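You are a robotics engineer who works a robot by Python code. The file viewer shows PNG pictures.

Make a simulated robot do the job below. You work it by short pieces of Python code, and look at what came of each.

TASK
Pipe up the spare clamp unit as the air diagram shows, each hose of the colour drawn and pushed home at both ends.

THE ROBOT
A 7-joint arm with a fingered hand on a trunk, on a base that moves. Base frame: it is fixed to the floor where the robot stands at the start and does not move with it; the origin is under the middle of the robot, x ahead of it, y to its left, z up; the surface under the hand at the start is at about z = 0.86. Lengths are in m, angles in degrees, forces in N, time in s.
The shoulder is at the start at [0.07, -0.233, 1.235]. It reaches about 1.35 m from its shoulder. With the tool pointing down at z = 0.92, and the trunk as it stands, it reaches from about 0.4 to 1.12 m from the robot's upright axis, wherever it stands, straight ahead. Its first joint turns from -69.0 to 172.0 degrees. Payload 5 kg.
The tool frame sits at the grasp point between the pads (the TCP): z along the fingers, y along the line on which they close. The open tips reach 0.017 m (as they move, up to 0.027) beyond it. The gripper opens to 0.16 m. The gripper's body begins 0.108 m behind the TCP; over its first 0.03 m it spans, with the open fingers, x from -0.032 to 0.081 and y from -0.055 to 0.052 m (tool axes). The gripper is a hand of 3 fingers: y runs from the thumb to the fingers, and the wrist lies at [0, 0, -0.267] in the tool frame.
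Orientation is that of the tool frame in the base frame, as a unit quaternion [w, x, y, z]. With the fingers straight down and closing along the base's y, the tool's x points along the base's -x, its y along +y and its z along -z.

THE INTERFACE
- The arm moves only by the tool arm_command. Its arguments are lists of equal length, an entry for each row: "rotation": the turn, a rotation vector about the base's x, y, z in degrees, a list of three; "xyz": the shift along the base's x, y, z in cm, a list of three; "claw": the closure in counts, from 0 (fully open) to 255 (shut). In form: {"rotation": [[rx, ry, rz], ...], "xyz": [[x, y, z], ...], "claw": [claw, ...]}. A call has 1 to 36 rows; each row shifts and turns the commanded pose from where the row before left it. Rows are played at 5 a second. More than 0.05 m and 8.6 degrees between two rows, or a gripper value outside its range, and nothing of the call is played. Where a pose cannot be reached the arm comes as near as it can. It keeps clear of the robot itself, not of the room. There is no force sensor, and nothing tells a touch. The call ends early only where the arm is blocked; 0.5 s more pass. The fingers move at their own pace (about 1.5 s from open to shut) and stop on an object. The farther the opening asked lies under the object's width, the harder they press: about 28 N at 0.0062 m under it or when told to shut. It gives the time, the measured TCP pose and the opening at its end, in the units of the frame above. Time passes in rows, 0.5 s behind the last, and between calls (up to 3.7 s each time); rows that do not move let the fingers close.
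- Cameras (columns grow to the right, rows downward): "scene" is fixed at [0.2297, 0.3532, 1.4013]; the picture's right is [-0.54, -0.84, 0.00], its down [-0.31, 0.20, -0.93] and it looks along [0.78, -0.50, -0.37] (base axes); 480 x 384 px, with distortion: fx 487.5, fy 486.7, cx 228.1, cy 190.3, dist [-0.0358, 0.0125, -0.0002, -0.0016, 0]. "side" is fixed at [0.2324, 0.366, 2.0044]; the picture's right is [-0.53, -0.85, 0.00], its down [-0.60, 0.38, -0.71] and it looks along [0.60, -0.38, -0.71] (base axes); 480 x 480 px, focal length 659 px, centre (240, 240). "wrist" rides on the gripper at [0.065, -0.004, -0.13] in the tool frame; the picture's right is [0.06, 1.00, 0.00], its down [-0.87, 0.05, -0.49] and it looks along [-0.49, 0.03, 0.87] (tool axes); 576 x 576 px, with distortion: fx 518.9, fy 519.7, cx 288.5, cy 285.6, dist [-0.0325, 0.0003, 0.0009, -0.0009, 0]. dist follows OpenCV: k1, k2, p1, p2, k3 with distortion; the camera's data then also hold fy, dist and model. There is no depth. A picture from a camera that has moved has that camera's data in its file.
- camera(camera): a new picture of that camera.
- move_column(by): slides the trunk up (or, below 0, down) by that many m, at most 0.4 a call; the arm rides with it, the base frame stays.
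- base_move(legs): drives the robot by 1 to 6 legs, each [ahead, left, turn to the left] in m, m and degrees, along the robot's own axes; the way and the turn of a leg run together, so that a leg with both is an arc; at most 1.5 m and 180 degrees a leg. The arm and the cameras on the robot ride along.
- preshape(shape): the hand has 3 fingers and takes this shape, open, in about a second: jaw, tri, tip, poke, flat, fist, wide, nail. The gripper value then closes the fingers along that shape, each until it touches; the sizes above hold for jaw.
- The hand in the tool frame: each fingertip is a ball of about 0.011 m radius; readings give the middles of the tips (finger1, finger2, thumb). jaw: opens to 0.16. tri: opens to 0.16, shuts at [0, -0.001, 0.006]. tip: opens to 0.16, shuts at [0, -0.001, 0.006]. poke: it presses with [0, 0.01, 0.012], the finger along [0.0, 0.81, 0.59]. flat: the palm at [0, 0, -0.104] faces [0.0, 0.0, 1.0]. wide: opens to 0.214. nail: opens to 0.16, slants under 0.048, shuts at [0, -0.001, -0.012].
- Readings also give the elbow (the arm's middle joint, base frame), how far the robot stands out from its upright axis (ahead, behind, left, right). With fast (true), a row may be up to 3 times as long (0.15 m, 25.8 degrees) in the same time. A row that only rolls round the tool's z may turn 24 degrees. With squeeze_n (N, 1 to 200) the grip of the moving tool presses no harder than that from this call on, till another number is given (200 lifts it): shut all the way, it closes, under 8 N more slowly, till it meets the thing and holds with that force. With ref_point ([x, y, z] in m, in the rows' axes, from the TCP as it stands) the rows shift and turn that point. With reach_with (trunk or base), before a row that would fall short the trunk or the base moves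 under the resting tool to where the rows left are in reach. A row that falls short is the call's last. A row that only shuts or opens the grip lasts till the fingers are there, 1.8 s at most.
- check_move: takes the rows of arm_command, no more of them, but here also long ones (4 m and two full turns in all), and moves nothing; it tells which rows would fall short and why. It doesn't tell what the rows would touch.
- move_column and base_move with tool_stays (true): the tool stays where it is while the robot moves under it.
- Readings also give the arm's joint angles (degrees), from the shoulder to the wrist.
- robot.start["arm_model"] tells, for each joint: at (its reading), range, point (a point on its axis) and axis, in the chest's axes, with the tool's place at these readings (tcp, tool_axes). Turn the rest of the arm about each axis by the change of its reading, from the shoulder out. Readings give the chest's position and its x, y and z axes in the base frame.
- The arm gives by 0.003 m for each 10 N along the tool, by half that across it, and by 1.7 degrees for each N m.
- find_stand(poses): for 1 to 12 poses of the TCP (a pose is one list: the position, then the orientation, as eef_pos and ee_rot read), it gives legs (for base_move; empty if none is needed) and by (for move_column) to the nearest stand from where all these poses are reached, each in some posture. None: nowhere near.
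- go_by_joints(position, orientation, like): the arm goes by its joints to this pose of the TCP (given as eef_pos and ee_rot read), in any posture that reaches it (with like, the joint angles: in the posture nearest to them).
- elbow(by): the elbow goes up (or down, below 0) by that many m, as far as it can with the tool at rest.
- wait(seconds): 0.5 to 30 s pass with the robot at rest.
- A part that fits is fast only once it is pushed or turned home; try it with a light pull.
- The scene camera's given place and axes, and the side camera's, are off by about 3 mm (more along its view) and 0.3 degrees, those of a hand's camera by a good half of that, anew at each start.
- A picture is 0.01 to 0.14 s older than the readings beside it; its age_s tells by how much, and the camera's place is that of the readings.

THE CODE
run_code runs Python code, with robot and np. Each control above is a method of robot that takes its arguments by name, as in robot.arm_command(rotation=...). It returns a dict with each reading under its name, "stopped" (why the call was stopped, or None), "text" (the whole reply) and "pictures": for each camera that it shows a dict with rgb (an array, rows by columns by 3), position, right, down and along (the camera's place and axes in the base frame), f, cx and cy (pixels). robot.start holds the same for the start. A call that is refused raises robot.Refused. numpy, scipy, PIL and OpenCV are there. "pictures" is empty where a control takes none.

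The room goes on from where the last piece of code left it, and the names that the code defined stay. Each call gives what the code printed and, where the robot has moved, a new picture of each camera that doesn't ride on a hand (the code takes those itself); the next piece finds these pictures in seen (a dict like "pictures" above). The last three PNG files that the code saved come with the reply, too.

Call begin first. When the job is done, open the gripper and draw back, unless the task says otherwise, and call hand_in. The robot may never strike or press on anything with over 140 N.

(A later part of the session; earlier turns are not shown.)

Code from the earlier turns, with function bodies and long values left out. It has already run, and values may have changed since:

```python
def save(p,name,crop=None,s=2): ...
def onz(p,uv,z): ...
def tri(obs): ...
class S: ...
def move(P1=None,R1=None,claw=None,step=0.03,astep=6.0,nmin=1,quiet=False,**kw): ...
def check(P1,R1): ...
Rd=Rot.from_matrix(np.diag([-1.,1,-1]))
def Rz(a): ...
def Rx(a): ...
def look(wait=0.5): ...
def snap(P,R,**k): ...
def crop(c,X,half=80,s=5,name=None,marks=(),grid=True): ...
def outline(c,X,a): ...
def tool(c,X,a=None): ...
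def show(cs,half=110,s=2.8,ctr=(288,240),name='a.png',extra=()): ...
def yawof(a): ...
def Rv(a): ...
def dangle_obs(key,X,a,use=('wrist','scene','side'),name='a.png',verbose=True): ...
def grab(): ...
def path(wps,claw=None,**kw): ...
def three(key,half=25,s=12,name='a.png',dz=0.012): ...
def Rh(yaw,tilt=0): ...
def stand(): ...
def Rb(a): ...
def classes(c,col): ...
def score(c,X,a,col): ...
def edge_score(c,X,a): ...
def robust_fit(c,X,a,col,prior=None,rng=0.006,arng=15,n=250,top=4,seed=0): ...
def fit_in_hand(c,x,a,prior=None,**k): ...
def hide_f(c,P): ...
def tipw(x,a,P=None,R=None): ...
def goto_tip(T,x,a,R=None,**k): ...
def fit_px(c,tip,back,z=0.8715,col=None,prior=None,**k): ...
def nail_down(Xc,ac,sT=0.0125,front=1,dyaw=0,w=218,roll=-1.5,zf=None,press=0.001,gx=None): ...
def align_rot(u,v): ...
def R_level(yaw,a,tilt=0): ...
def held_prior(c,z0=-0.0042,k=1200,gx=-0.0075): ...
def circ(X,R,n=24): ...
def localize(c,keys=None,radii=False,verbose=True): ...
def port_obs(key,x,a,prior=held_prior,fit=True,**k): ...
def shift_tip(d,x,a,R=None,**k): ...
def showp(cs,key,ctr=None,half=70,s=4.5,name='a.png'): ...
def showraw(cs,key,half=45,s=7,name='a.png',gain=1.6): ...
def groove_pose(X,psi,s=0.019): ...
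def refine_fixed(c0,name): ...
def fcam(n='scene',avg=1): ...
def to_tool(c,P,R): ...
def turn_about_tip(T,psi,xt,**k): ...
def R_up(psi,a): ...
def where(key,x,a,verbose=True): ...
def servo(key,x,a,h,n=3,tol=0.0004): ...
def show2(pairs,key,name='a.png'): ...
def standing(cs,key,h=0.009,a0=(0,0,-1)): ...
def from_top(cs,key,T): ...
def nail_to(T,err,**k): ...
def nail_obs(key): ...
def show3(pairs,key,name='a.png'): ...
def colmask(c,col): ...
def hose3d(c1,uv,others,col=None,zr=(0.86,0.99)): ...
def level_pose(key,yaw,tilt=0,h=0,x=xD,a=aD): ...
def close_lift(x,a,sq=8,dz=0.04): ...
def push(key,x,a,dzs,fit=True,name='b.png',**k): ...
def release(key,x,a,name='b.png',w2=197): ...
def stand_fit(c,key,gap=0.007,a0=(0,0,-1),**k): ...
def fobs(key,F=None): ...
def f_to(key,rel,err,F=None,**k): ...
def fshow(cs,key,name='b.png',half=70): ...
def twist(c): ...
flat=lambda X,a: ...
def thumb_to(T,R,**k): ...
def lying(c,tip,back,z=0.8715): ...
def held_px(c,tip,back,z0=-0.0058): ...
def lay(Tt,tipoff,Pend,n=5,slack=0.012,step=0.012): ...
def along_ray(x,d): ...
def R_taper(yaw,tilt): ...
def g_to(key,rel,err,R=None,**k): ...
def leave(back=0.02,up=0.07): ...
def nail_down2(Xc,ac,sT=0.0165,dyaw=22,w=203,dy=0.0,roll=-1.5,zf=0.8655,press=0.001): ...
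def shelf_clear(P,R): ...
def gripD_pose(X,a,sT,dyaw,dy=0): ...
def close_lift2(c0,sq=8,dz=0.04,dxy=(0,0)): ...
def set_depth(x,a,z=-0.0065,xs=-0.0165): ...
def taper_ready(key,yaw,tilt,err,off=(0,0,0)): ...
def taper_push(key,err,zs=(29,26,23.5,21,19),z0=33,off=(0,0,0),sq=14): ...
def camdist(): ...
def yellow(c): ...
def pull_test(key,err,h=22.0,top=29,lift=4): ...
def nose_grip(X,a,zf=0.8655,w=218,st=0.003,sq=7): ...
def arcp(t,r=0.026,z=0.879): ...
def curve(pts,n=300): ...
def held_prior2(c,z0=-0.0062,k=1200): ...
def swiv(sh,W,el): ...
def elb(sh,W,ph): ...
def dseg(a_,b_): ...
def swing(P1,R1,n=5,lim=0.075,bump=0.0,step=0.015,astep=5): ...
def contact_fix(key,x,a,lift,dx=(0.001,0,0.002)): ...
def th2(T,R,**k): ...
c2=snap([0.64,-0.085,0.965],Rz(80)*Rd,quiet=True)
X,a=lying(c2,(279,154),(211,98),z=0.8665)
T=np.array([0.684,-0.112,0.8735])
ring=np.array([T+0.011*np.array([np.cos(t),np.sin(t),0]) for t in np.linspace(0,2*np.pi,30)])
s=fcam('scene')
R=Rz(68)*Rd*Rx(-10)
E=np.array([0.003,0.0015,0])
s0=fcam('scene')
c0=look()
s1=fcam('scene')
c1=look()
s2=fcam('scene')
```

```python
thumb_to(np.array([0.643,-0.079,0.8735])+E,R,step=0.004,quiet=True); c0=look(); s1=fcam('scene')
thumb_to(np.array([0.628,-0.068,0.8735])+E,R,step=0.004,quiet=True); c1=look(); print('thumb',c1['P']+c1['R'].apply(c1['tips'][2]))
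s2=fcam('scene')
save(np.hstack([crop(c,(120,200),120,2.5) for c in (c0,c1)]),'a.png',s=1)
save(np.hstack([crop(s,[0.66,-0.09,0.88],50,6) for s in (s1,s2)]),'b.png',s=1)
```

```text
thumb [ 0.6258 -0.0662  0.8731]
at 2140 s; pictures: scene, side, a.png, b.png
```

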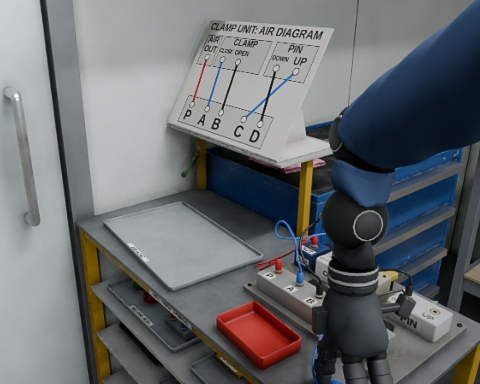

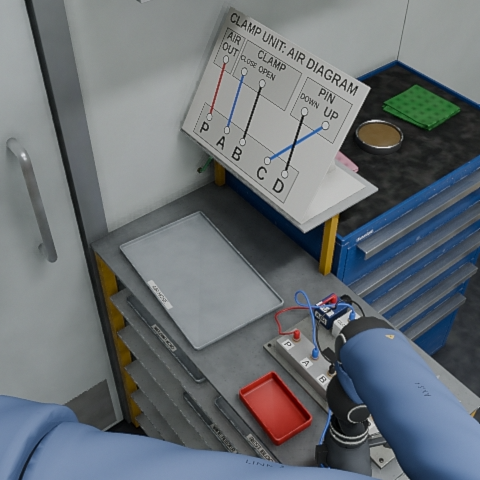

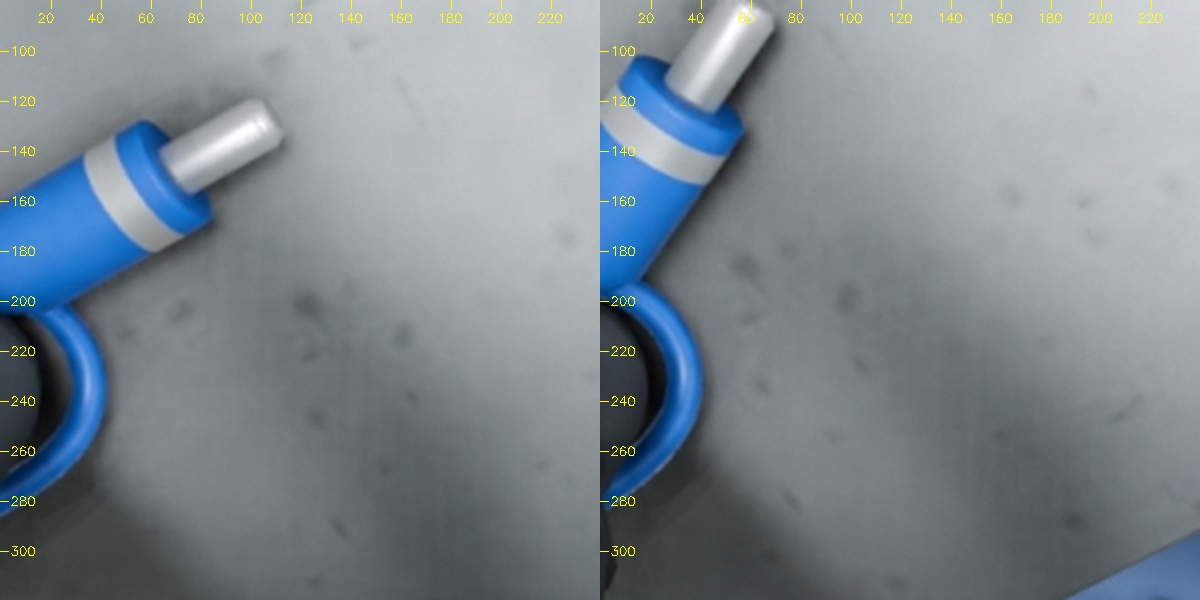

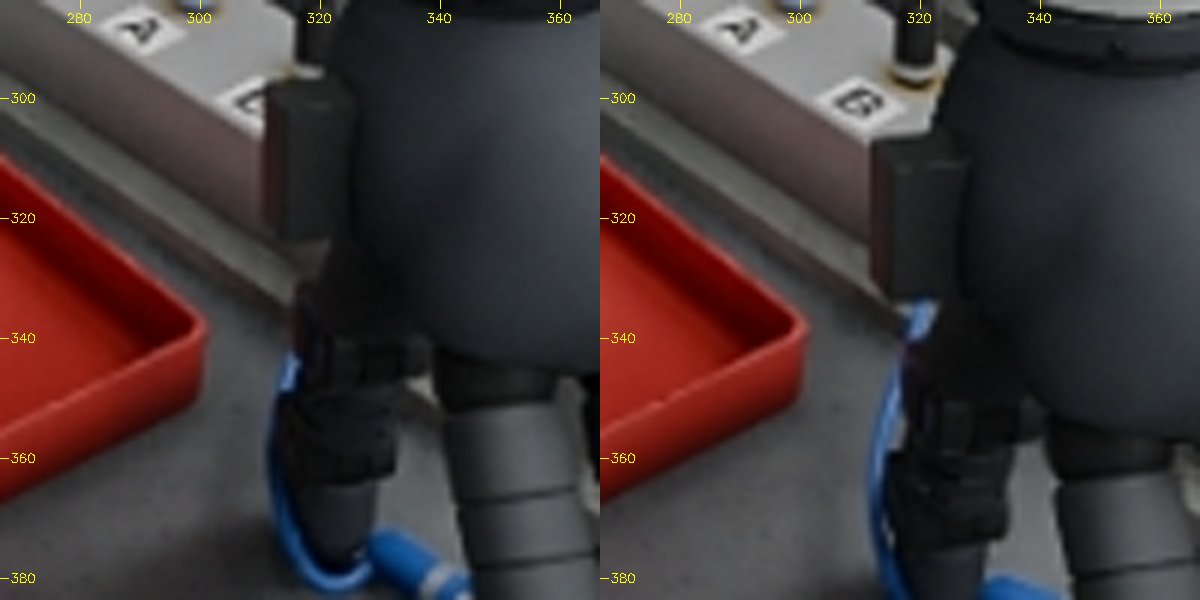

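```python
thumb_to(np.array([0.631,-0.071,0.8735])+E,R,step=0.004,quiet=True)
thumb_to(np.array([0.633,-0.073,0.905])+E,R,step=0.006,quiet=True); s1=fcam('scene')
c2=snap([0.61,-0.09,0.985],Rz(80)*Rd,quiet=True)
save(c2,'a.png',s=1.6); s2=fcam('scene')
save(np.hstack([crop(s,[0.66,-0.09,0.88],50,6) for s in (s1,s2)]),'b.png',s=1)
```

```text
at 2145 s; pictures: scene, side, a.png, b.png
```

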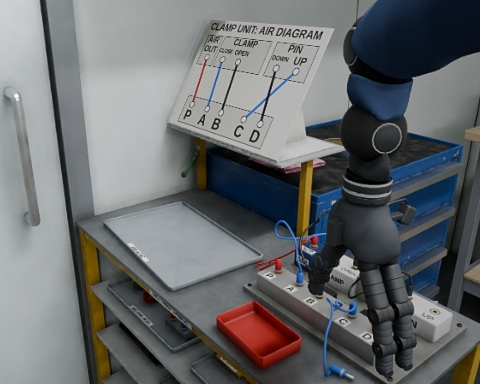

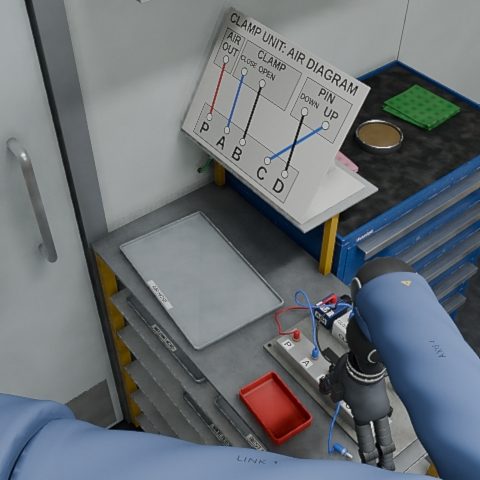

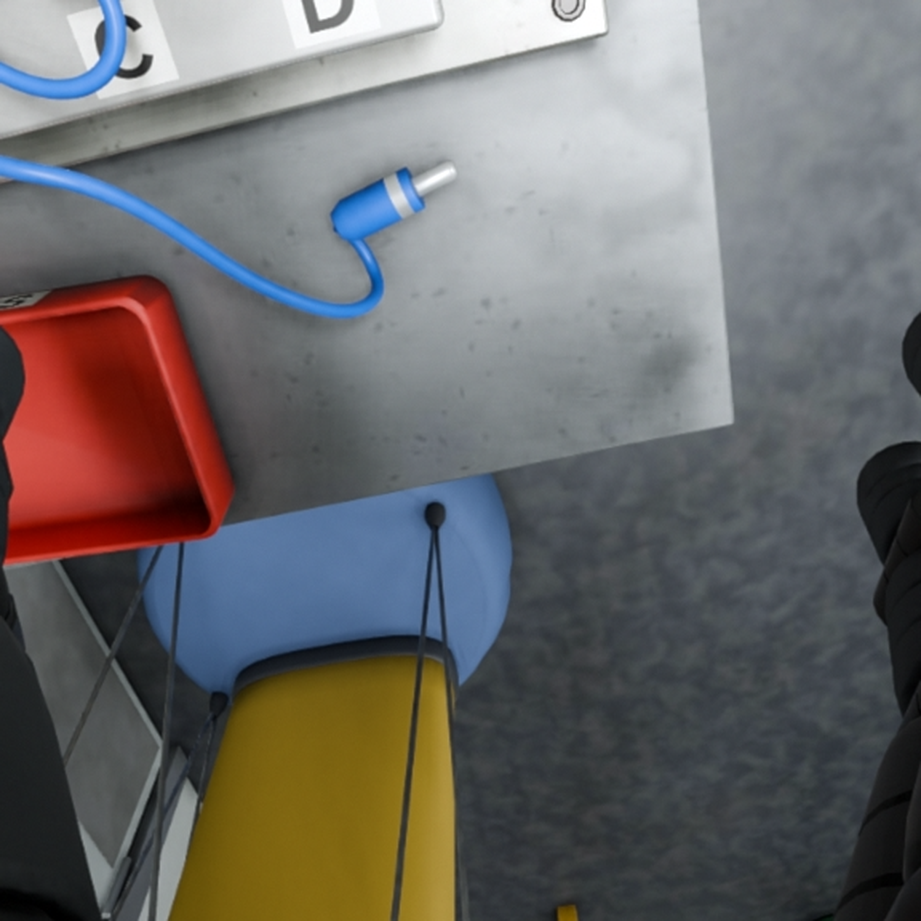

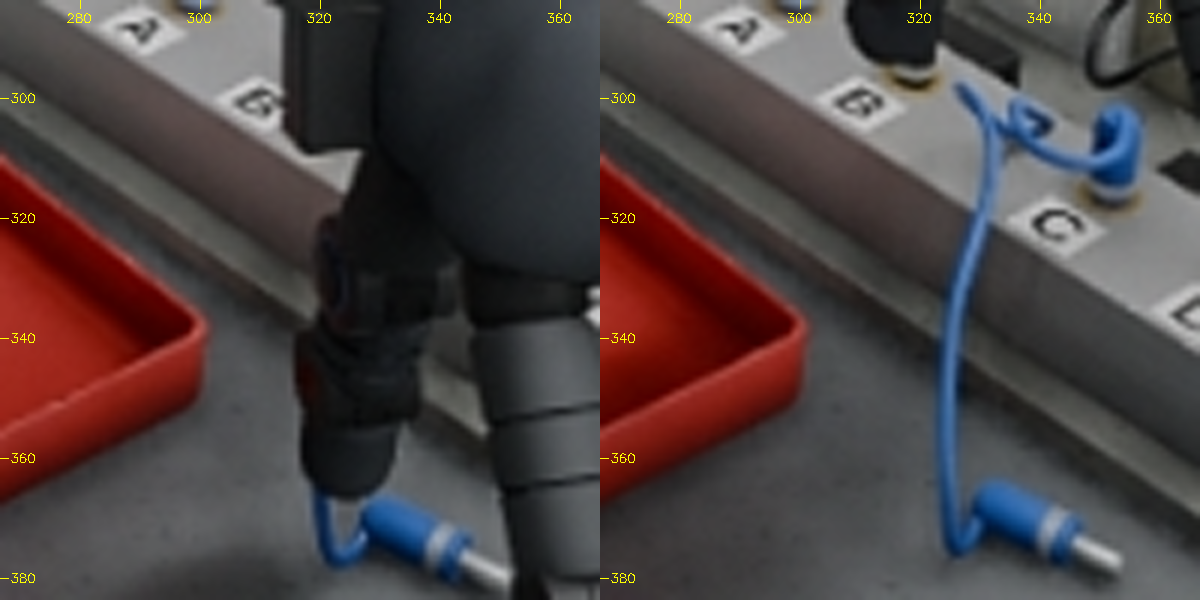

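```python
X,a=lying(c2,(283,106),(210,140),z=0.8665); print(X,a,yawof(a),'back',X-0.026*a)
c3=snap([0.69,-0.135,1.03],Rz(80)*Rd,quiet=True); print(camdist())
save(c3,'a.png',s=1.6)
c4=snap([0.66,-0.17,1.05],Rz(80)*Rd,quiet=True); print(camdist())
save(c4,'b.png',s=1.6)
```

```text
plug [ 0.6187 -0.1083  0.8666] [-0.9507 -0.3095 -0.0174] yaw -162.0 score 5.44
[ 0.6187 -0.1083  0.8665] [-0.9509 -0.3096  0.    ] -161.96762177862942 back [ 0.6434 -0.1002  0.8665]
(np.float64(0.279), array([0.3263, 0.0398, 1.5236]))
(np.float64(0.271), array([0.3142, 0.0544, 1.5367]))
at 2148 s; pictures: scene, side, a.png, b.png
```

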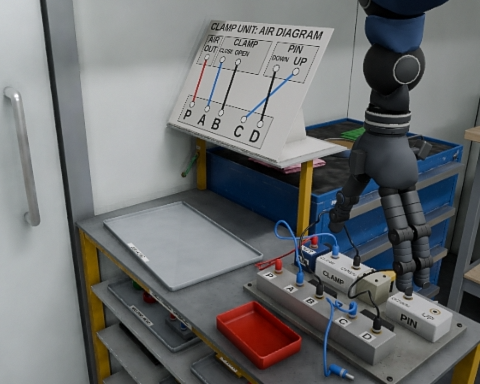

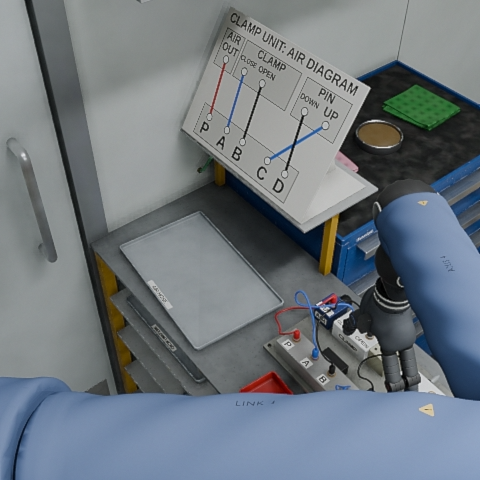

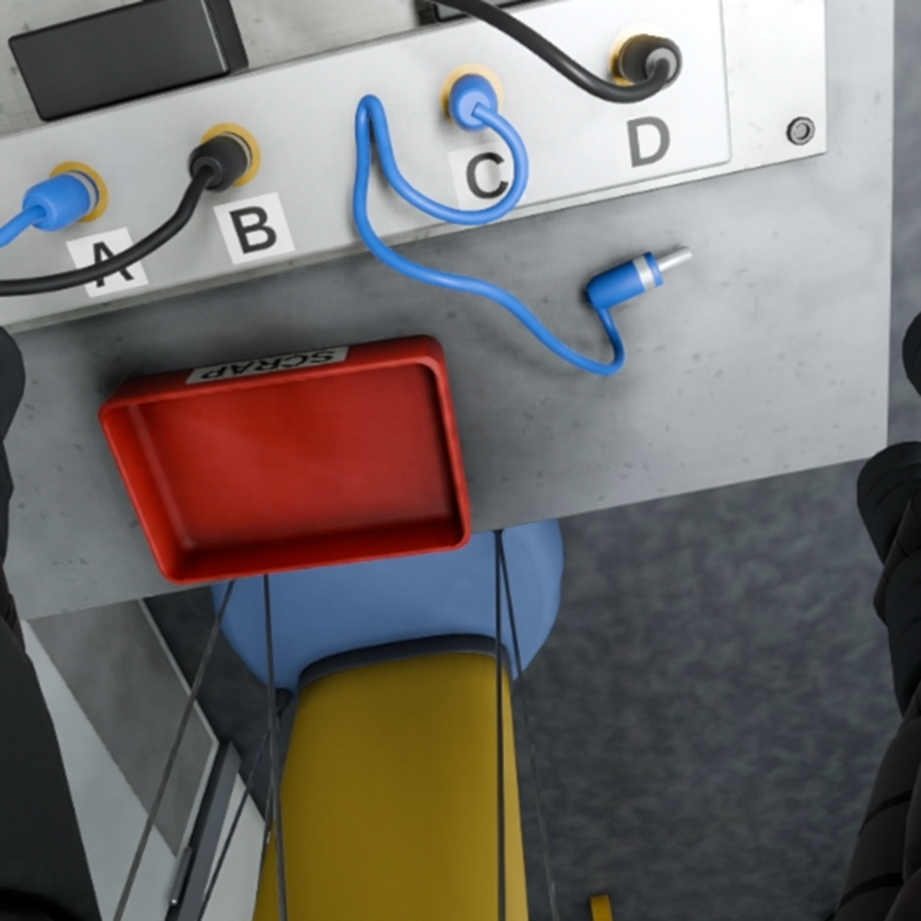

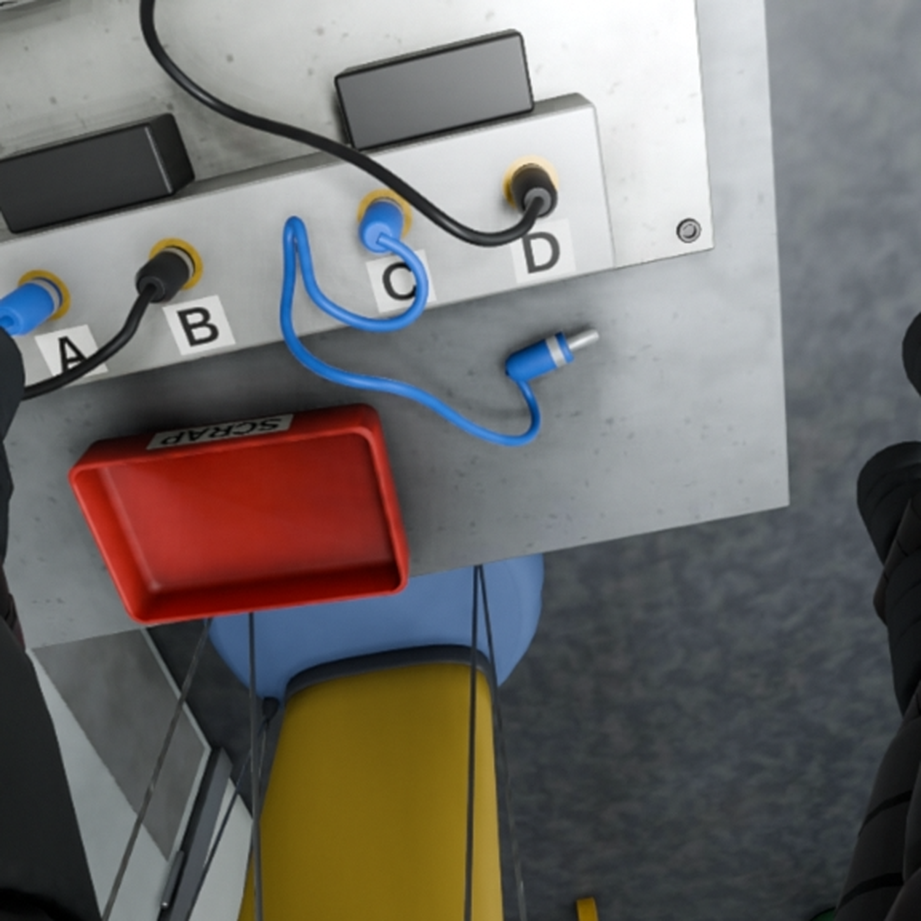

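```python
ca,cb=c3,c4
for u3,u4 in [((378,232),(323,276)),((388,220),(334,262)),((381,199),(330,245))]:
    print(tri([(c3,u3),(c4,u4)]))
for uv in [(226,155),(236,178),(215,194),(180,186),(150,170),(100,140)]:
    print(uv,onz(c2,uv,0.864),onz(c2,uv,0.872))
T=onz(c2,(207,170),0.866); print(T)
ring=np.array([T+0.011*np.array([np.cos(t),np.sin(t),0]) for t in np.linspace(0,2*np.pi,30)])
crop(c2,(200,150),110,4,name='a.png',marks=[ring]+outline(c2,X,a));
```

```text
(array([ 0.6439, -0.084 ,  0.9001]), [[-0.2, -0.2], [0.2, 0.2]])
(array([ 0.6355, -0.0825,  0.8809]), [[-0.6, -0.8], [0.5, 0.7]])
(array([ 0.6373, -0.0917,  0.8726]), [[0.4, 0.5], [-0.4, -0.4]])
(226, 155) [ 0.6378 -0.0918  0.864 ] [ 0.6366 -0.0938  0.872 ]
(236, 178) [ 0.6349 -0.0798  0.864 ] [ 0.6338 -0.0823  0.872 ]
(215, 194) [ 0.6467 -0.0729  0.864 ] [ 0.6453 -0.0755  0.872 ]
(180, 186) [ 0.6634 -0.0791  0.864 ] [ 0.6614 -0.0816  0.872 ]
(150, 170) [ 0.6764 -0.0889  0.864 ] [ 0.6739 -0.0911  0.872 ]
(100, 140) [ 0.6967 -0.1063  0.864 ] [ 0.6937 -0.1079  0.872 ]
[ 0.648  -0.0861  0.866 ]
at 2148 s; pictures: a.png
```

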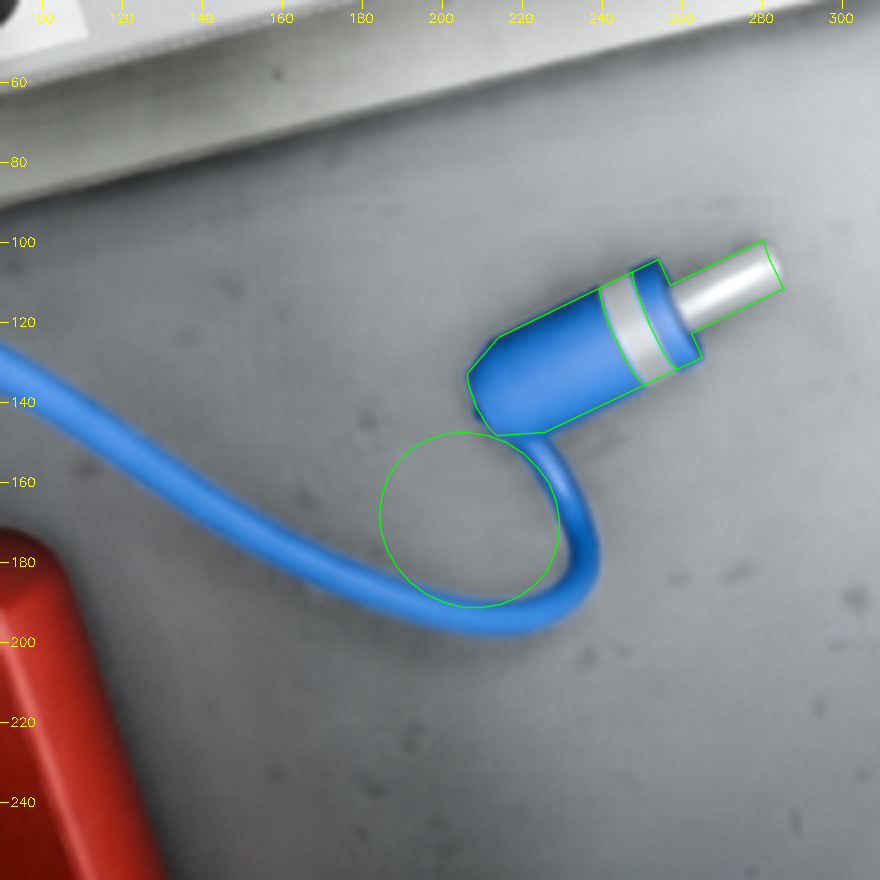

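```python
R=Rz(68)*Rd*Rx(-10)
thumb_to(np.array([0.658,-0.111,0.98])+E,R,quiet=True)
thumb_to(np.array([0.658,-0.111,0.92])+E,R,step=0.015,quiet=True); s0=fcam('scene')
thumb_to(np.array([0.658,-0.111,0.8745])+E,R,step=0.006,quiet=True); c0=look(); print('thumb',c0['P']+c0['R'].apply(c0['tips'][2]))
s1=fcam('scene')
thumb_to(np.array([0.650,-0.090,0.874])+E,R,step=0.004,quiet=True); c1=look()
s2=fcam('scene')
thumb_to(np.array([0.628,-0.063,0.874])+E,R,step=0.004,quiet=True); c2=look(); print('thumb',c2['P']+c2['R'].apply(c2['tips'][2]))
s3=fcam('scene')
save(np.hstack([crop(c,(120,190),120,2.5) for c in (c0,c1,c2)]),'a.png',s=1)
save(np.hstack([crop(s,[0.66,-0.09,0.88],50,4.8) for s in (s0,s1,s2,s3)]),'b.png',s=1)
```

```text
thumb [ 0.6556 -0.1107  0.8734]
thumb [ 0.6272 -0.0636  0.8725]
at 2158 s; pictures: scene, side, a.png, b.png
```

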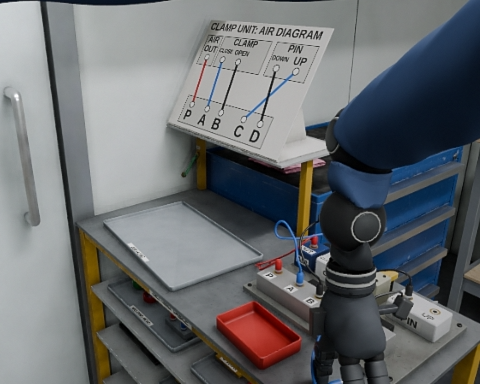

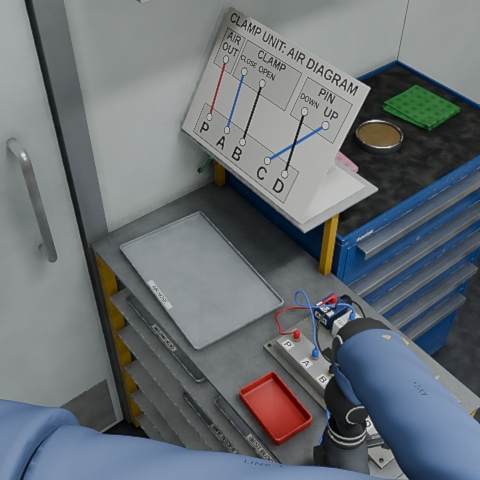

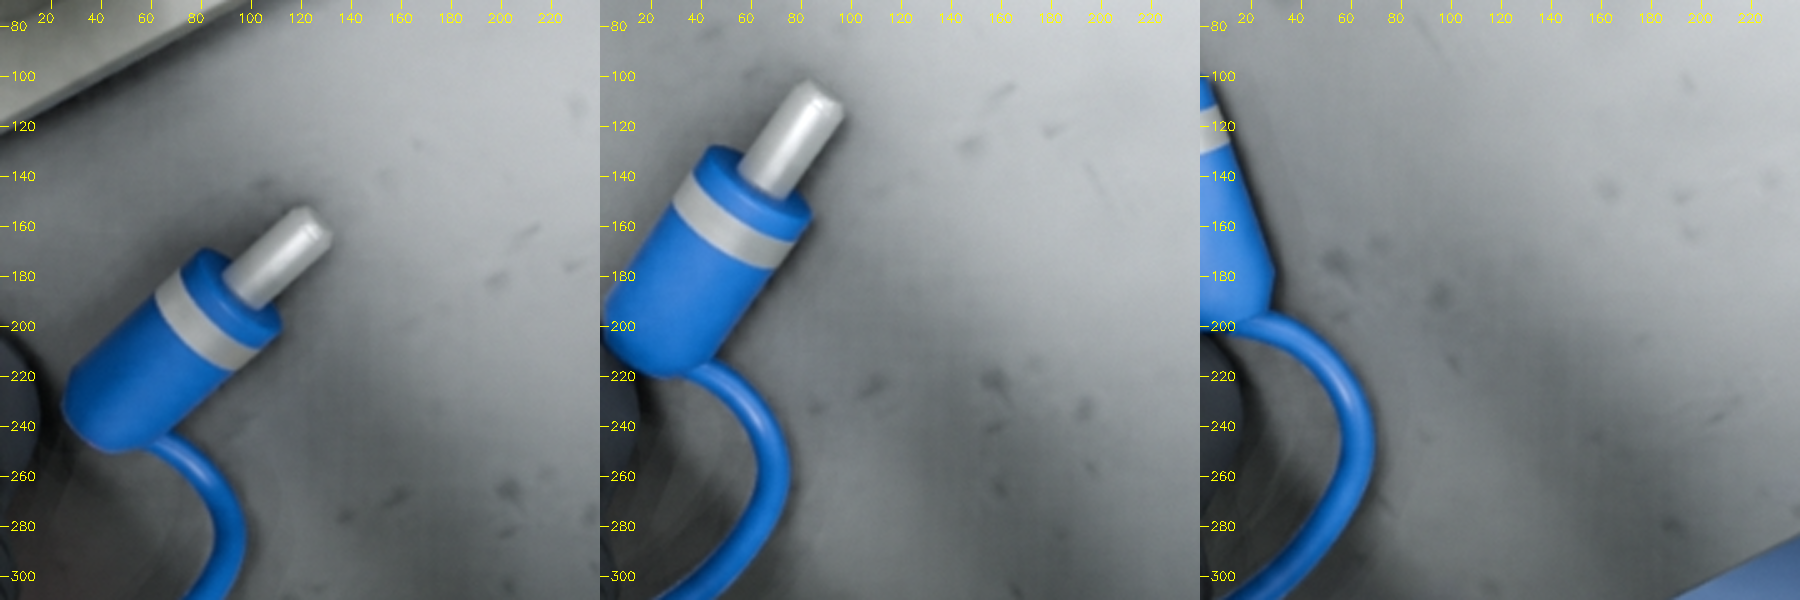

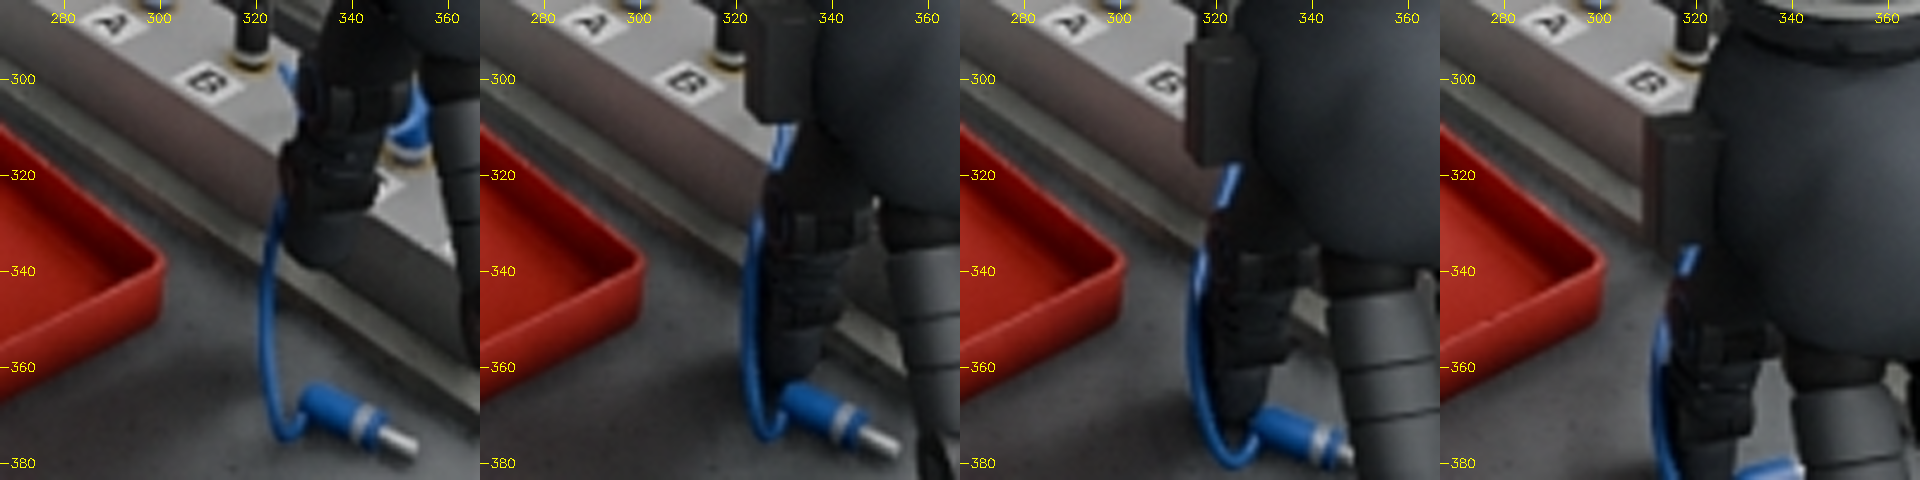

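```python
print(camdist())
thumb_to(np.array([0.617,-0.052,0.874])+E,R,step=0.004,quiet=True); c0=look(); print(camdist())
thumb_to(np.array([0.606,-0.040,0.874])+E,R,step=0.004,quiet=True); c1=look(2); print(camdist(),'thumb',c1['P']+c1['R'].apply(c1['tips'][2]))
save(np.hstack([crop(c,(120,190),120,2.5) for c in (c0,c1)]),'a.png',s=1)
crop(fcam('side'),[0.64,-0.09,0.88],60,6,name='b.png');
```

```text
(np.float64(0.218), array([0.2672, 0.0865, 1.4656]))
(np.float64(0.21), array([0.2591, 0.0972, 1.4694]))
(np.float64(0.198), array([0.244 , 0.1073, 1.4681])) thumb [ 0.6056 -0.0387  0.8733]
at 2163 s; pictures: scene, side, a.png, b.png
```

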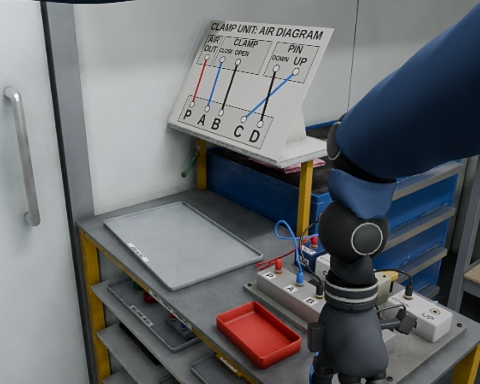

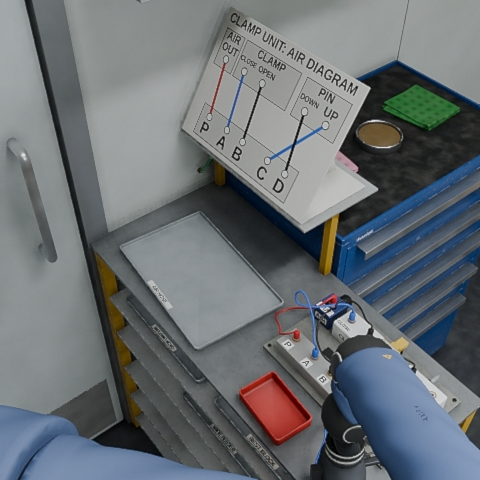

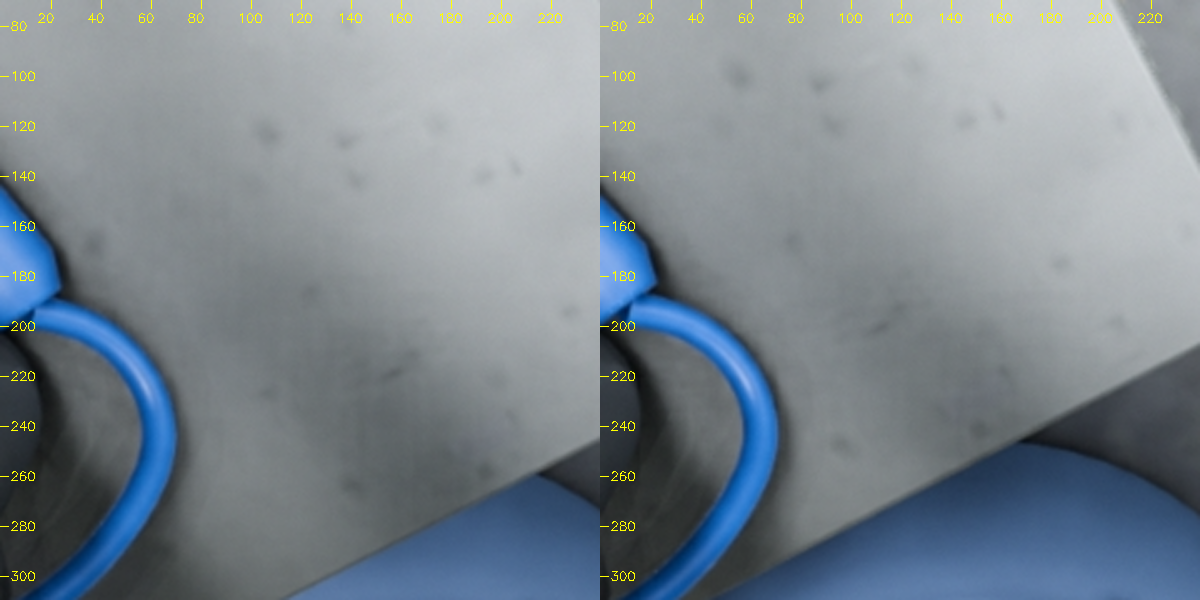

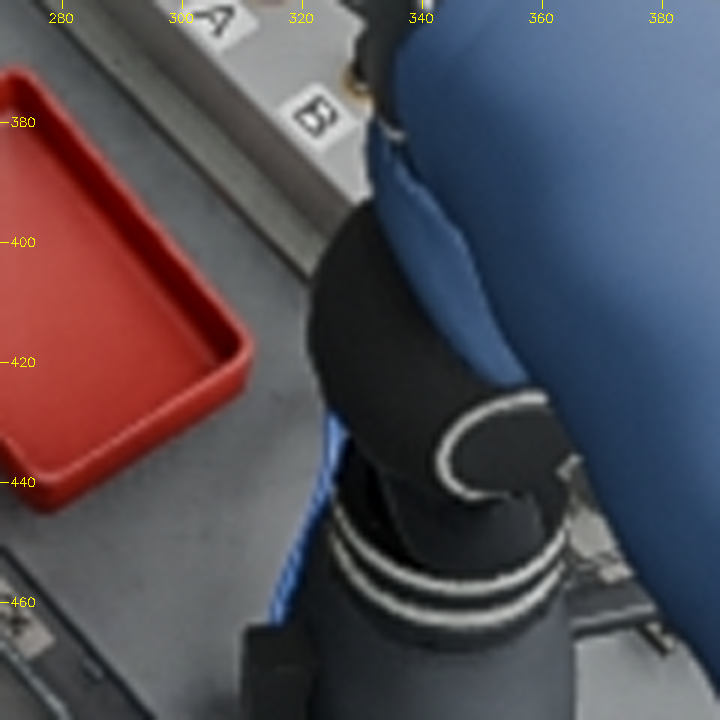

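```python
thumb_to(np.array([0.612,-0.046,0.874])+E,R,step=0.004,quiet=True)
thumb_to(np.array([0.618,-0.052,0.90])+E,R,step=0.005,quiet=True)
thumb_to(np.array([0.625,-0.060,0.93])+E,R,step=0.008,quiet=True); s1=fcam('scene')
c2=snap([0.61,-0.08,0.985],Rz(80)*Rd,quiet=True)
save(c2,'a.png',s=1.6); s2=fcam('scene')
save(np.hstack([crop(s,[0.66,-0.09,0.88],50,6) for s in (s1,s2)]),'b.png',s=1)
```

```text
at 2169 s; pictures: scene, side, a.png, b.png
```

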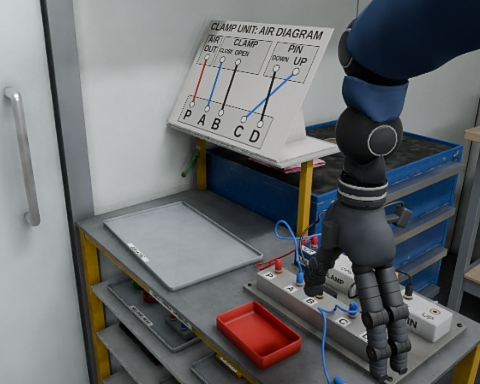

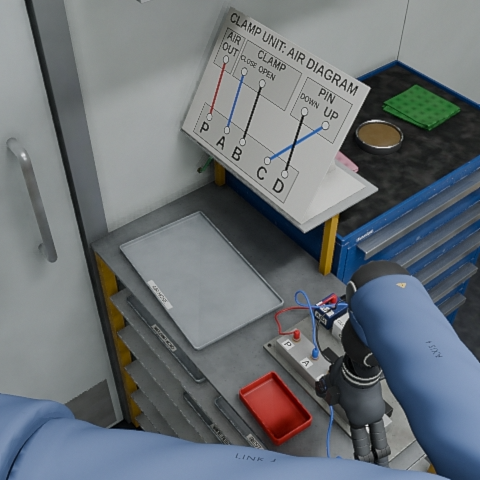

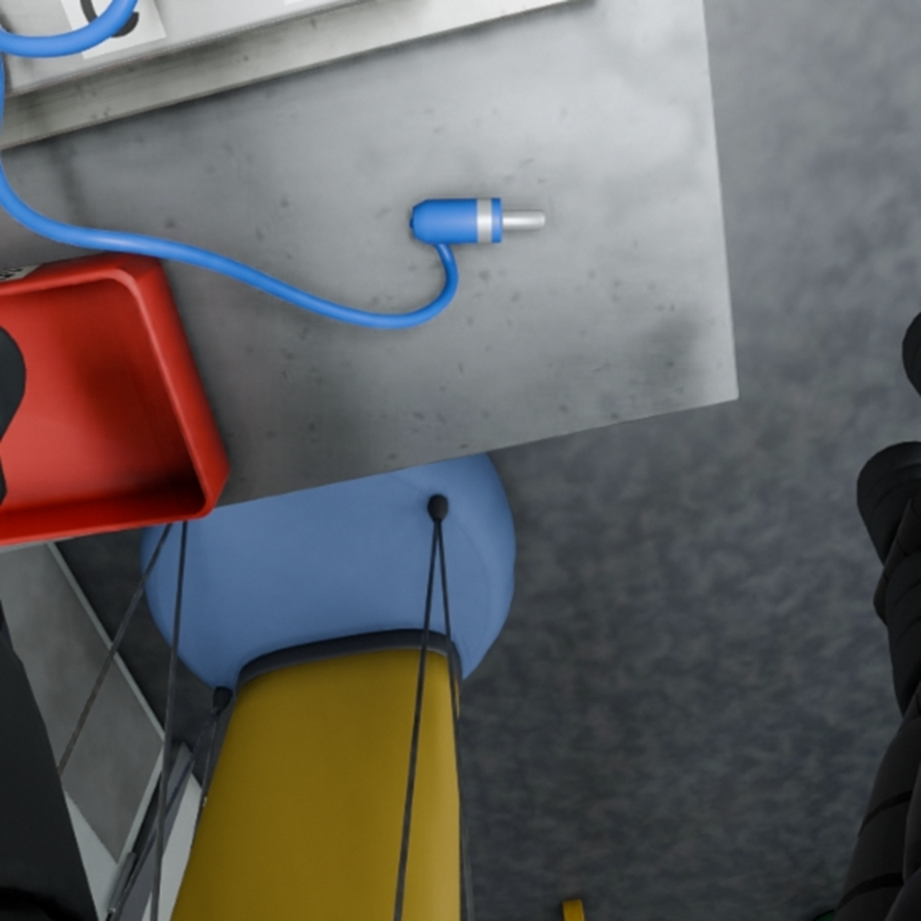

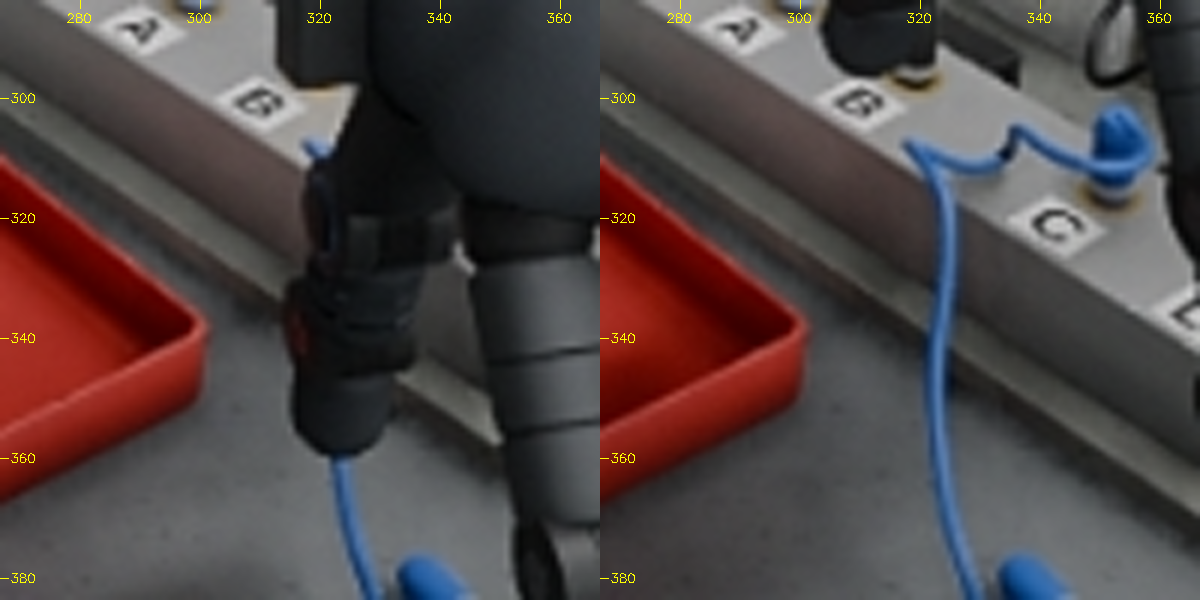

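```python
X,a=lying(c2,(340,137),(257,138),z=0.8665); print(X,a,yawof(a),'back',X-0.026*a)
for uv in [(277,155),(283,175),(270,194),(240,201),(200,192),(150,170),(100,156)]:
    print(uv,onz(c2,uv,0.864),onz(c2,uv,0.875))
print('manifold corner',tri([(c3,(731/1.6,163/1.6)),(c4,(612/1.6,266/1.6))]))
print('manifold edge',onz(c3,(300/1.6,253/1.6),0.9045),onz(c3,(731/1.6,163/1.6),0.9045))
move([0.60,-0.08,1.03],quiet=True)
r=robot.preshape(shape='nail'); S.claw=0; S.last=r
move(claw=215,quiet=True); c=look(1.5); print(c['tips'])
s=fcam('scene'); 
mk=[c['P']+c['R'].apply([0,y,z]) for y in (-0.06,-0.04,0.04,0.06) for z in (0,-0.02,-0.04,-0.06)]
crop(s,c['P']+[0,0,0.03],70,6,name='b.png',marks=mk);
```

```text
plug [ 0.5949 -0.0868  0.8666] [-0.9952  0.0972 -0.0107] yaw 174.4 score 5.2
[ 0.5949 -0.0867  0.8665] [-0.9953  0.0972  0.    ] 174.42025726807498 back [ 0.6208 -0.0893  0.8665]
(277, 155) [ 0.6133 -0.0794  0.864 ] [ 0.6127 -0.0824  0.875 ]
(283, 175) [ 0.6117 -0.0692  0.864 ] [ 0.6112 -0.0726  0.875 ]
(270, 194) [ 0.6194 -0.0602  0.864 ] [ 0.6186 -0.064   0.875 ]
(240, 201) [ 0.6351 -0.0584  0.864 ] [ 0.6335 -0.0623  0.875 ]
(200, 192) [ 0.6542 -0.0656  0.864 ] [ 0.6519 -0.0691  0.875 ]
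(150, 170) [ 0.6764 -0.0798  0.864 ] [ 0.6731 -0.0827  0.875 ]
(100, 156) [ 0.6989 -0.0897  0.864 ] [ 0.6946 -0.0922  0.875 ]
manifold corner (array([ 0.6064, -0.1503,  0.908 ]), [[-1.2, -1.5], [1.1, 1.3]])
manifold edge [ 0.7373 -0.1369  0.9045] [ 0.6047 -0.1488  0.9045]
[[ 0.0154  0.0232 -0.0119]
 [-0.0148  0.0232 -0.0123]
 [-0.0002 -0.0246 -0.0135]]
at 2175 s; pictures: scene, side, b.png
```

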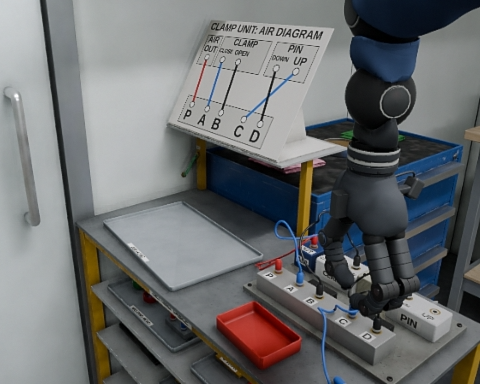

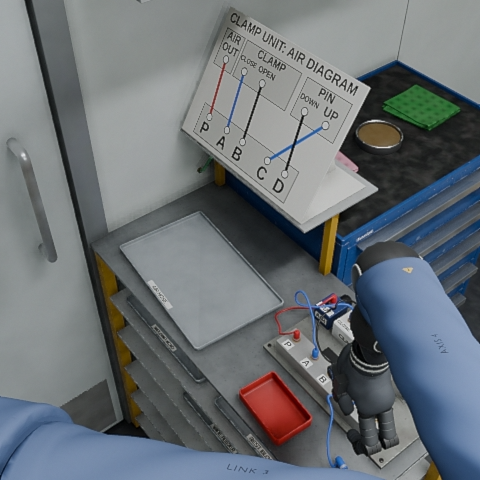

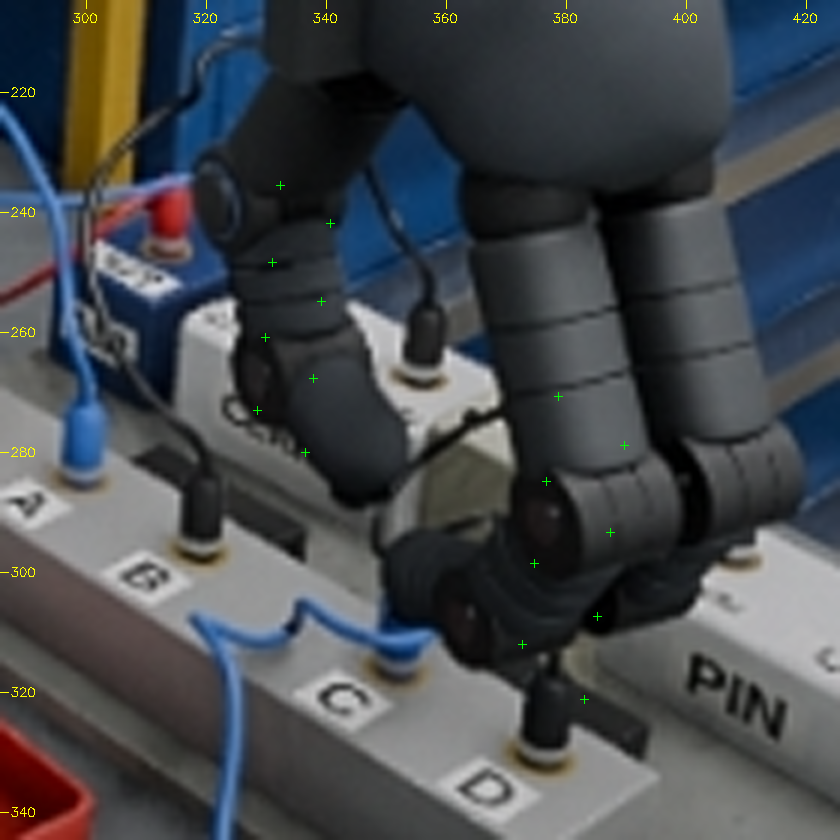

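```python
move(claw=0,quiet=True); c=look(1.5); print(c['tips'])
R=Rz(80)*Rd*Rx(-10)
thumb_to(np.array([0.590,-0.106,0.95])+E,R,quiet=True); print(camdist())
thumb_to(np.array([0.590,-0.106,0.895])+E,R,step=0.015,quiet=True); print(camdist()); s0=fcam('side')
thumb_to(np.array([0.590,-0.106,0.8735])+E,R,step=0.006,quiet=True); c0=look(); print('thumb',c0['P']+c0['R'].apply(c0['tips'][2]))
for T in ([0.588,-0.095],[0.587,-0.083],[0.590,-0.071]):
    thumb_to(np.array(T+[0.8735])+E,R,step=0.003,quiet=True)
c1=look(); print(camdist(),'thumb',c1['P']+c1['R'].apply(c1['tips'][2]))
thumb_to(np.array([0.588,-0.073,0.90])+E,R,step=0.006,quiet=True)
c2=snap([0.61,-0.08,0.975],Rz(80)*Rd,quiet=True)
save(c2,'a.png',s=1.6)
```

```text
[[ 0.0149  0.091   0.0061]
 [-0.0148  0.0903  0.0068]
 [-0.0009 -0.092   0.0055]]
(np.float64(0.206), array([0.2411, 0.1117, 1.5091]))
(np.float64(0.207), array([0.2486, 0.1025, 1.4828]))
thumb [ 0.5893 -0.1051  0.8722]
(np.float64(0.196), array([0.2424, 0.111 , 1.4654])) thumb [ 0.5891 -0.0693  0.8725]
at 2190 s; pictures: scene, side, a.png
```

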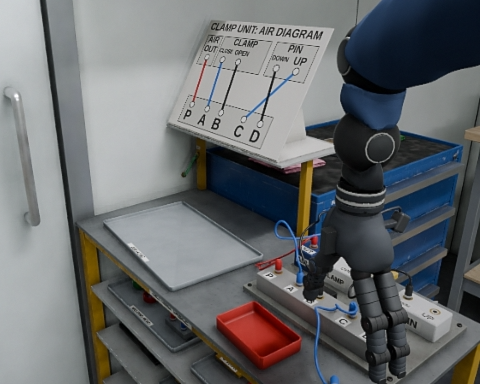

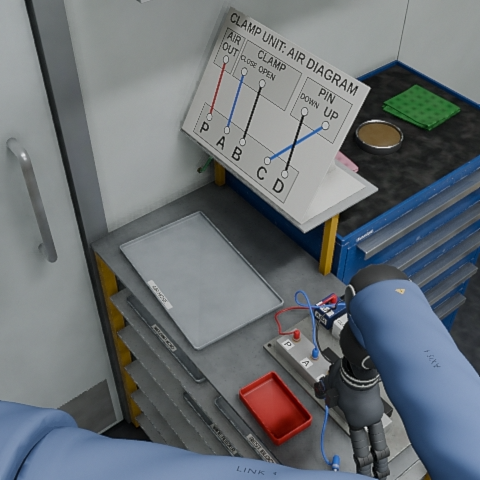

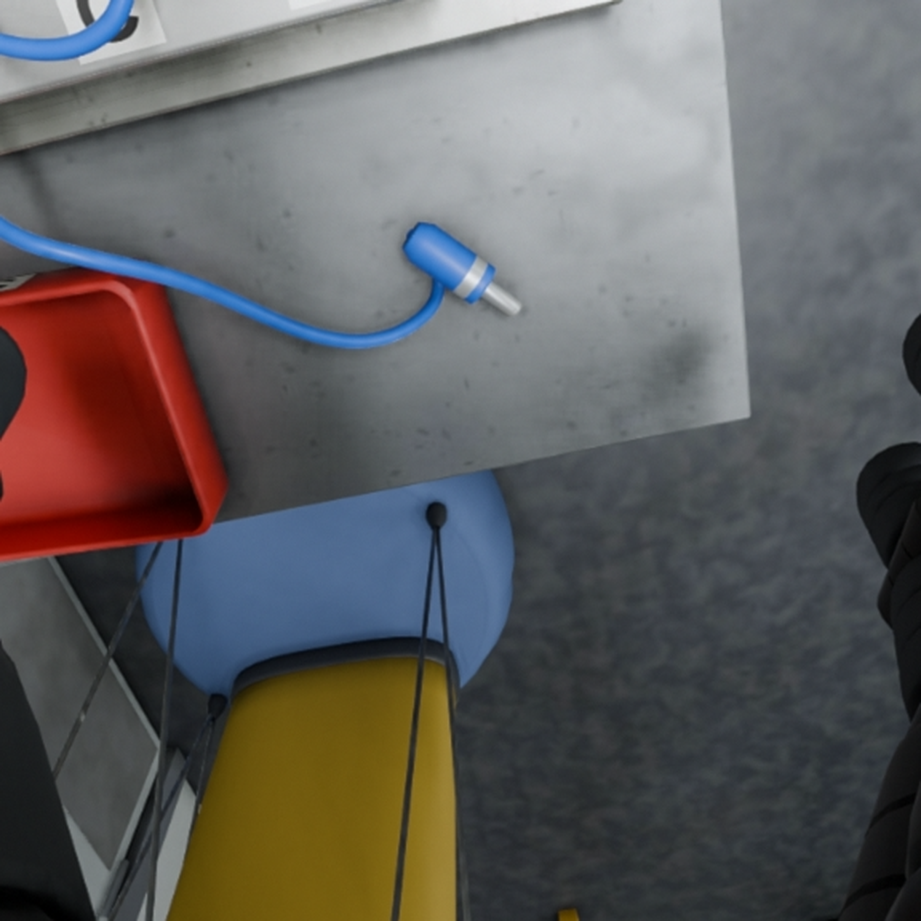

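```python
X,a=lying(c2,(324,194),(256,146),z=0.8665); print(X,a,yawof(a),'back',X-0.026*a)
for uv in [(274,178),(268,195),(250,208),(220,214),(190,208),(150,190),(100,172)]:
    print(uv,onz(c2,uv,0.864),onz(c2,uv,0.875))
for dyaw in (8,12,16):
    G,Rg=gripD_pose(X,a,0.016,dyaw); print(dyaw,G,[np.round(G+Rg.apply(p),3)[:2] for p in ([0.027,0.083,0],[-0.027,0.083,0],[0,-0.08,0])]); 
G,Rg=gripD_pose(X,a,0.016,10)
move(claw=215,quiet=True); robot.wait(seconds=1)
print(check([G[0],G[1],0.93],Rg))
swing([G[0],G[1],0.93],Rg,n=3)
c=look(); x,a0=fit_in_hand(c,*tool(c,X,a),rng=0.004,arng=8,prior=lambda X_,a_:[(X_[2]-0.8665)*500,a_[2]*10])
show([c],half=140,s=3,ctr=(288,240))
```

```text
plug [ 0.6034 -0.0711  0.8666] [-0.7323  0.6804 -0.0272] yaw 137.1 score 5.25
[ 0.6034 -0.071   0.8665] [-0.7326  0.6806  0.    ] 137.1056647652428 back [ 0.6224 -0.0887  0.8665]
(274, 178) [ 0.6167 -0.072   0.864 ] [ 0.616  -0.0754  0.875 ]
(268, 195) [ 0.6207 -0.0639  0.864 ] [ 0.6199 -0.0677  0.875 ]
(250, 208) [ 0.6304 -0.0583  0.864 ] [ 0.6291 -0.0624  0.875 ]
(220, 214) [ 0.6456 -0.057   0.864 ] [ 0.6436 -0.0611  0.875 ]
(190, 208) [ 0.6597 -0.0618  0.864 ] [ 0.657  -0.0657  0.875 ]
(150, 190) [ 0.677  -0.0732  0.864 ] [ 0.6735 -0.0766  0.875 ]
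(100, 172) [ 0.6985 -0.0848  0.864 ] [ 0.694  -0.0877  0.875 ]
8 [ 0.6207 -0.087   0.8665] [array([ 0.595, -0.17 ]), array([ 0.551, -0.14 ]), array([ 0.666, -0.021])]
12 [ 0.621  -0.0866  0.8665] [array([ 0.602, -0.172]), array([ 0.555, -0.144]), array([ 0.662, -0.018])]
16 [ 0.6213 -0.0861  0.8665] [array([ 0.608, -0.172]), array([ 0.56 , -0.148]), array([ 0.658, -0.015])]
every row is in reach
fingertips at the last pose, as now bent (base frame): [[0.617, -0.116, 0.941], [0.592, -0.099, 0.941], [0.631, -0.067, 0.942]]
camdist [0.217, 0.225, 0.232] [100.7, 50.8, -124.4, 115.9, -63.6, -5.5, -169.7]
plug world [ 0.6048 -0.0705  0.8667] [-0.7239  0.6885 -0.0444] tool [-0.0217 -0.0085  0.0629] [-0.9823 -0.1826  0.0411] score 5.25
at 2199 s; pictures: scene, side, a.png
```

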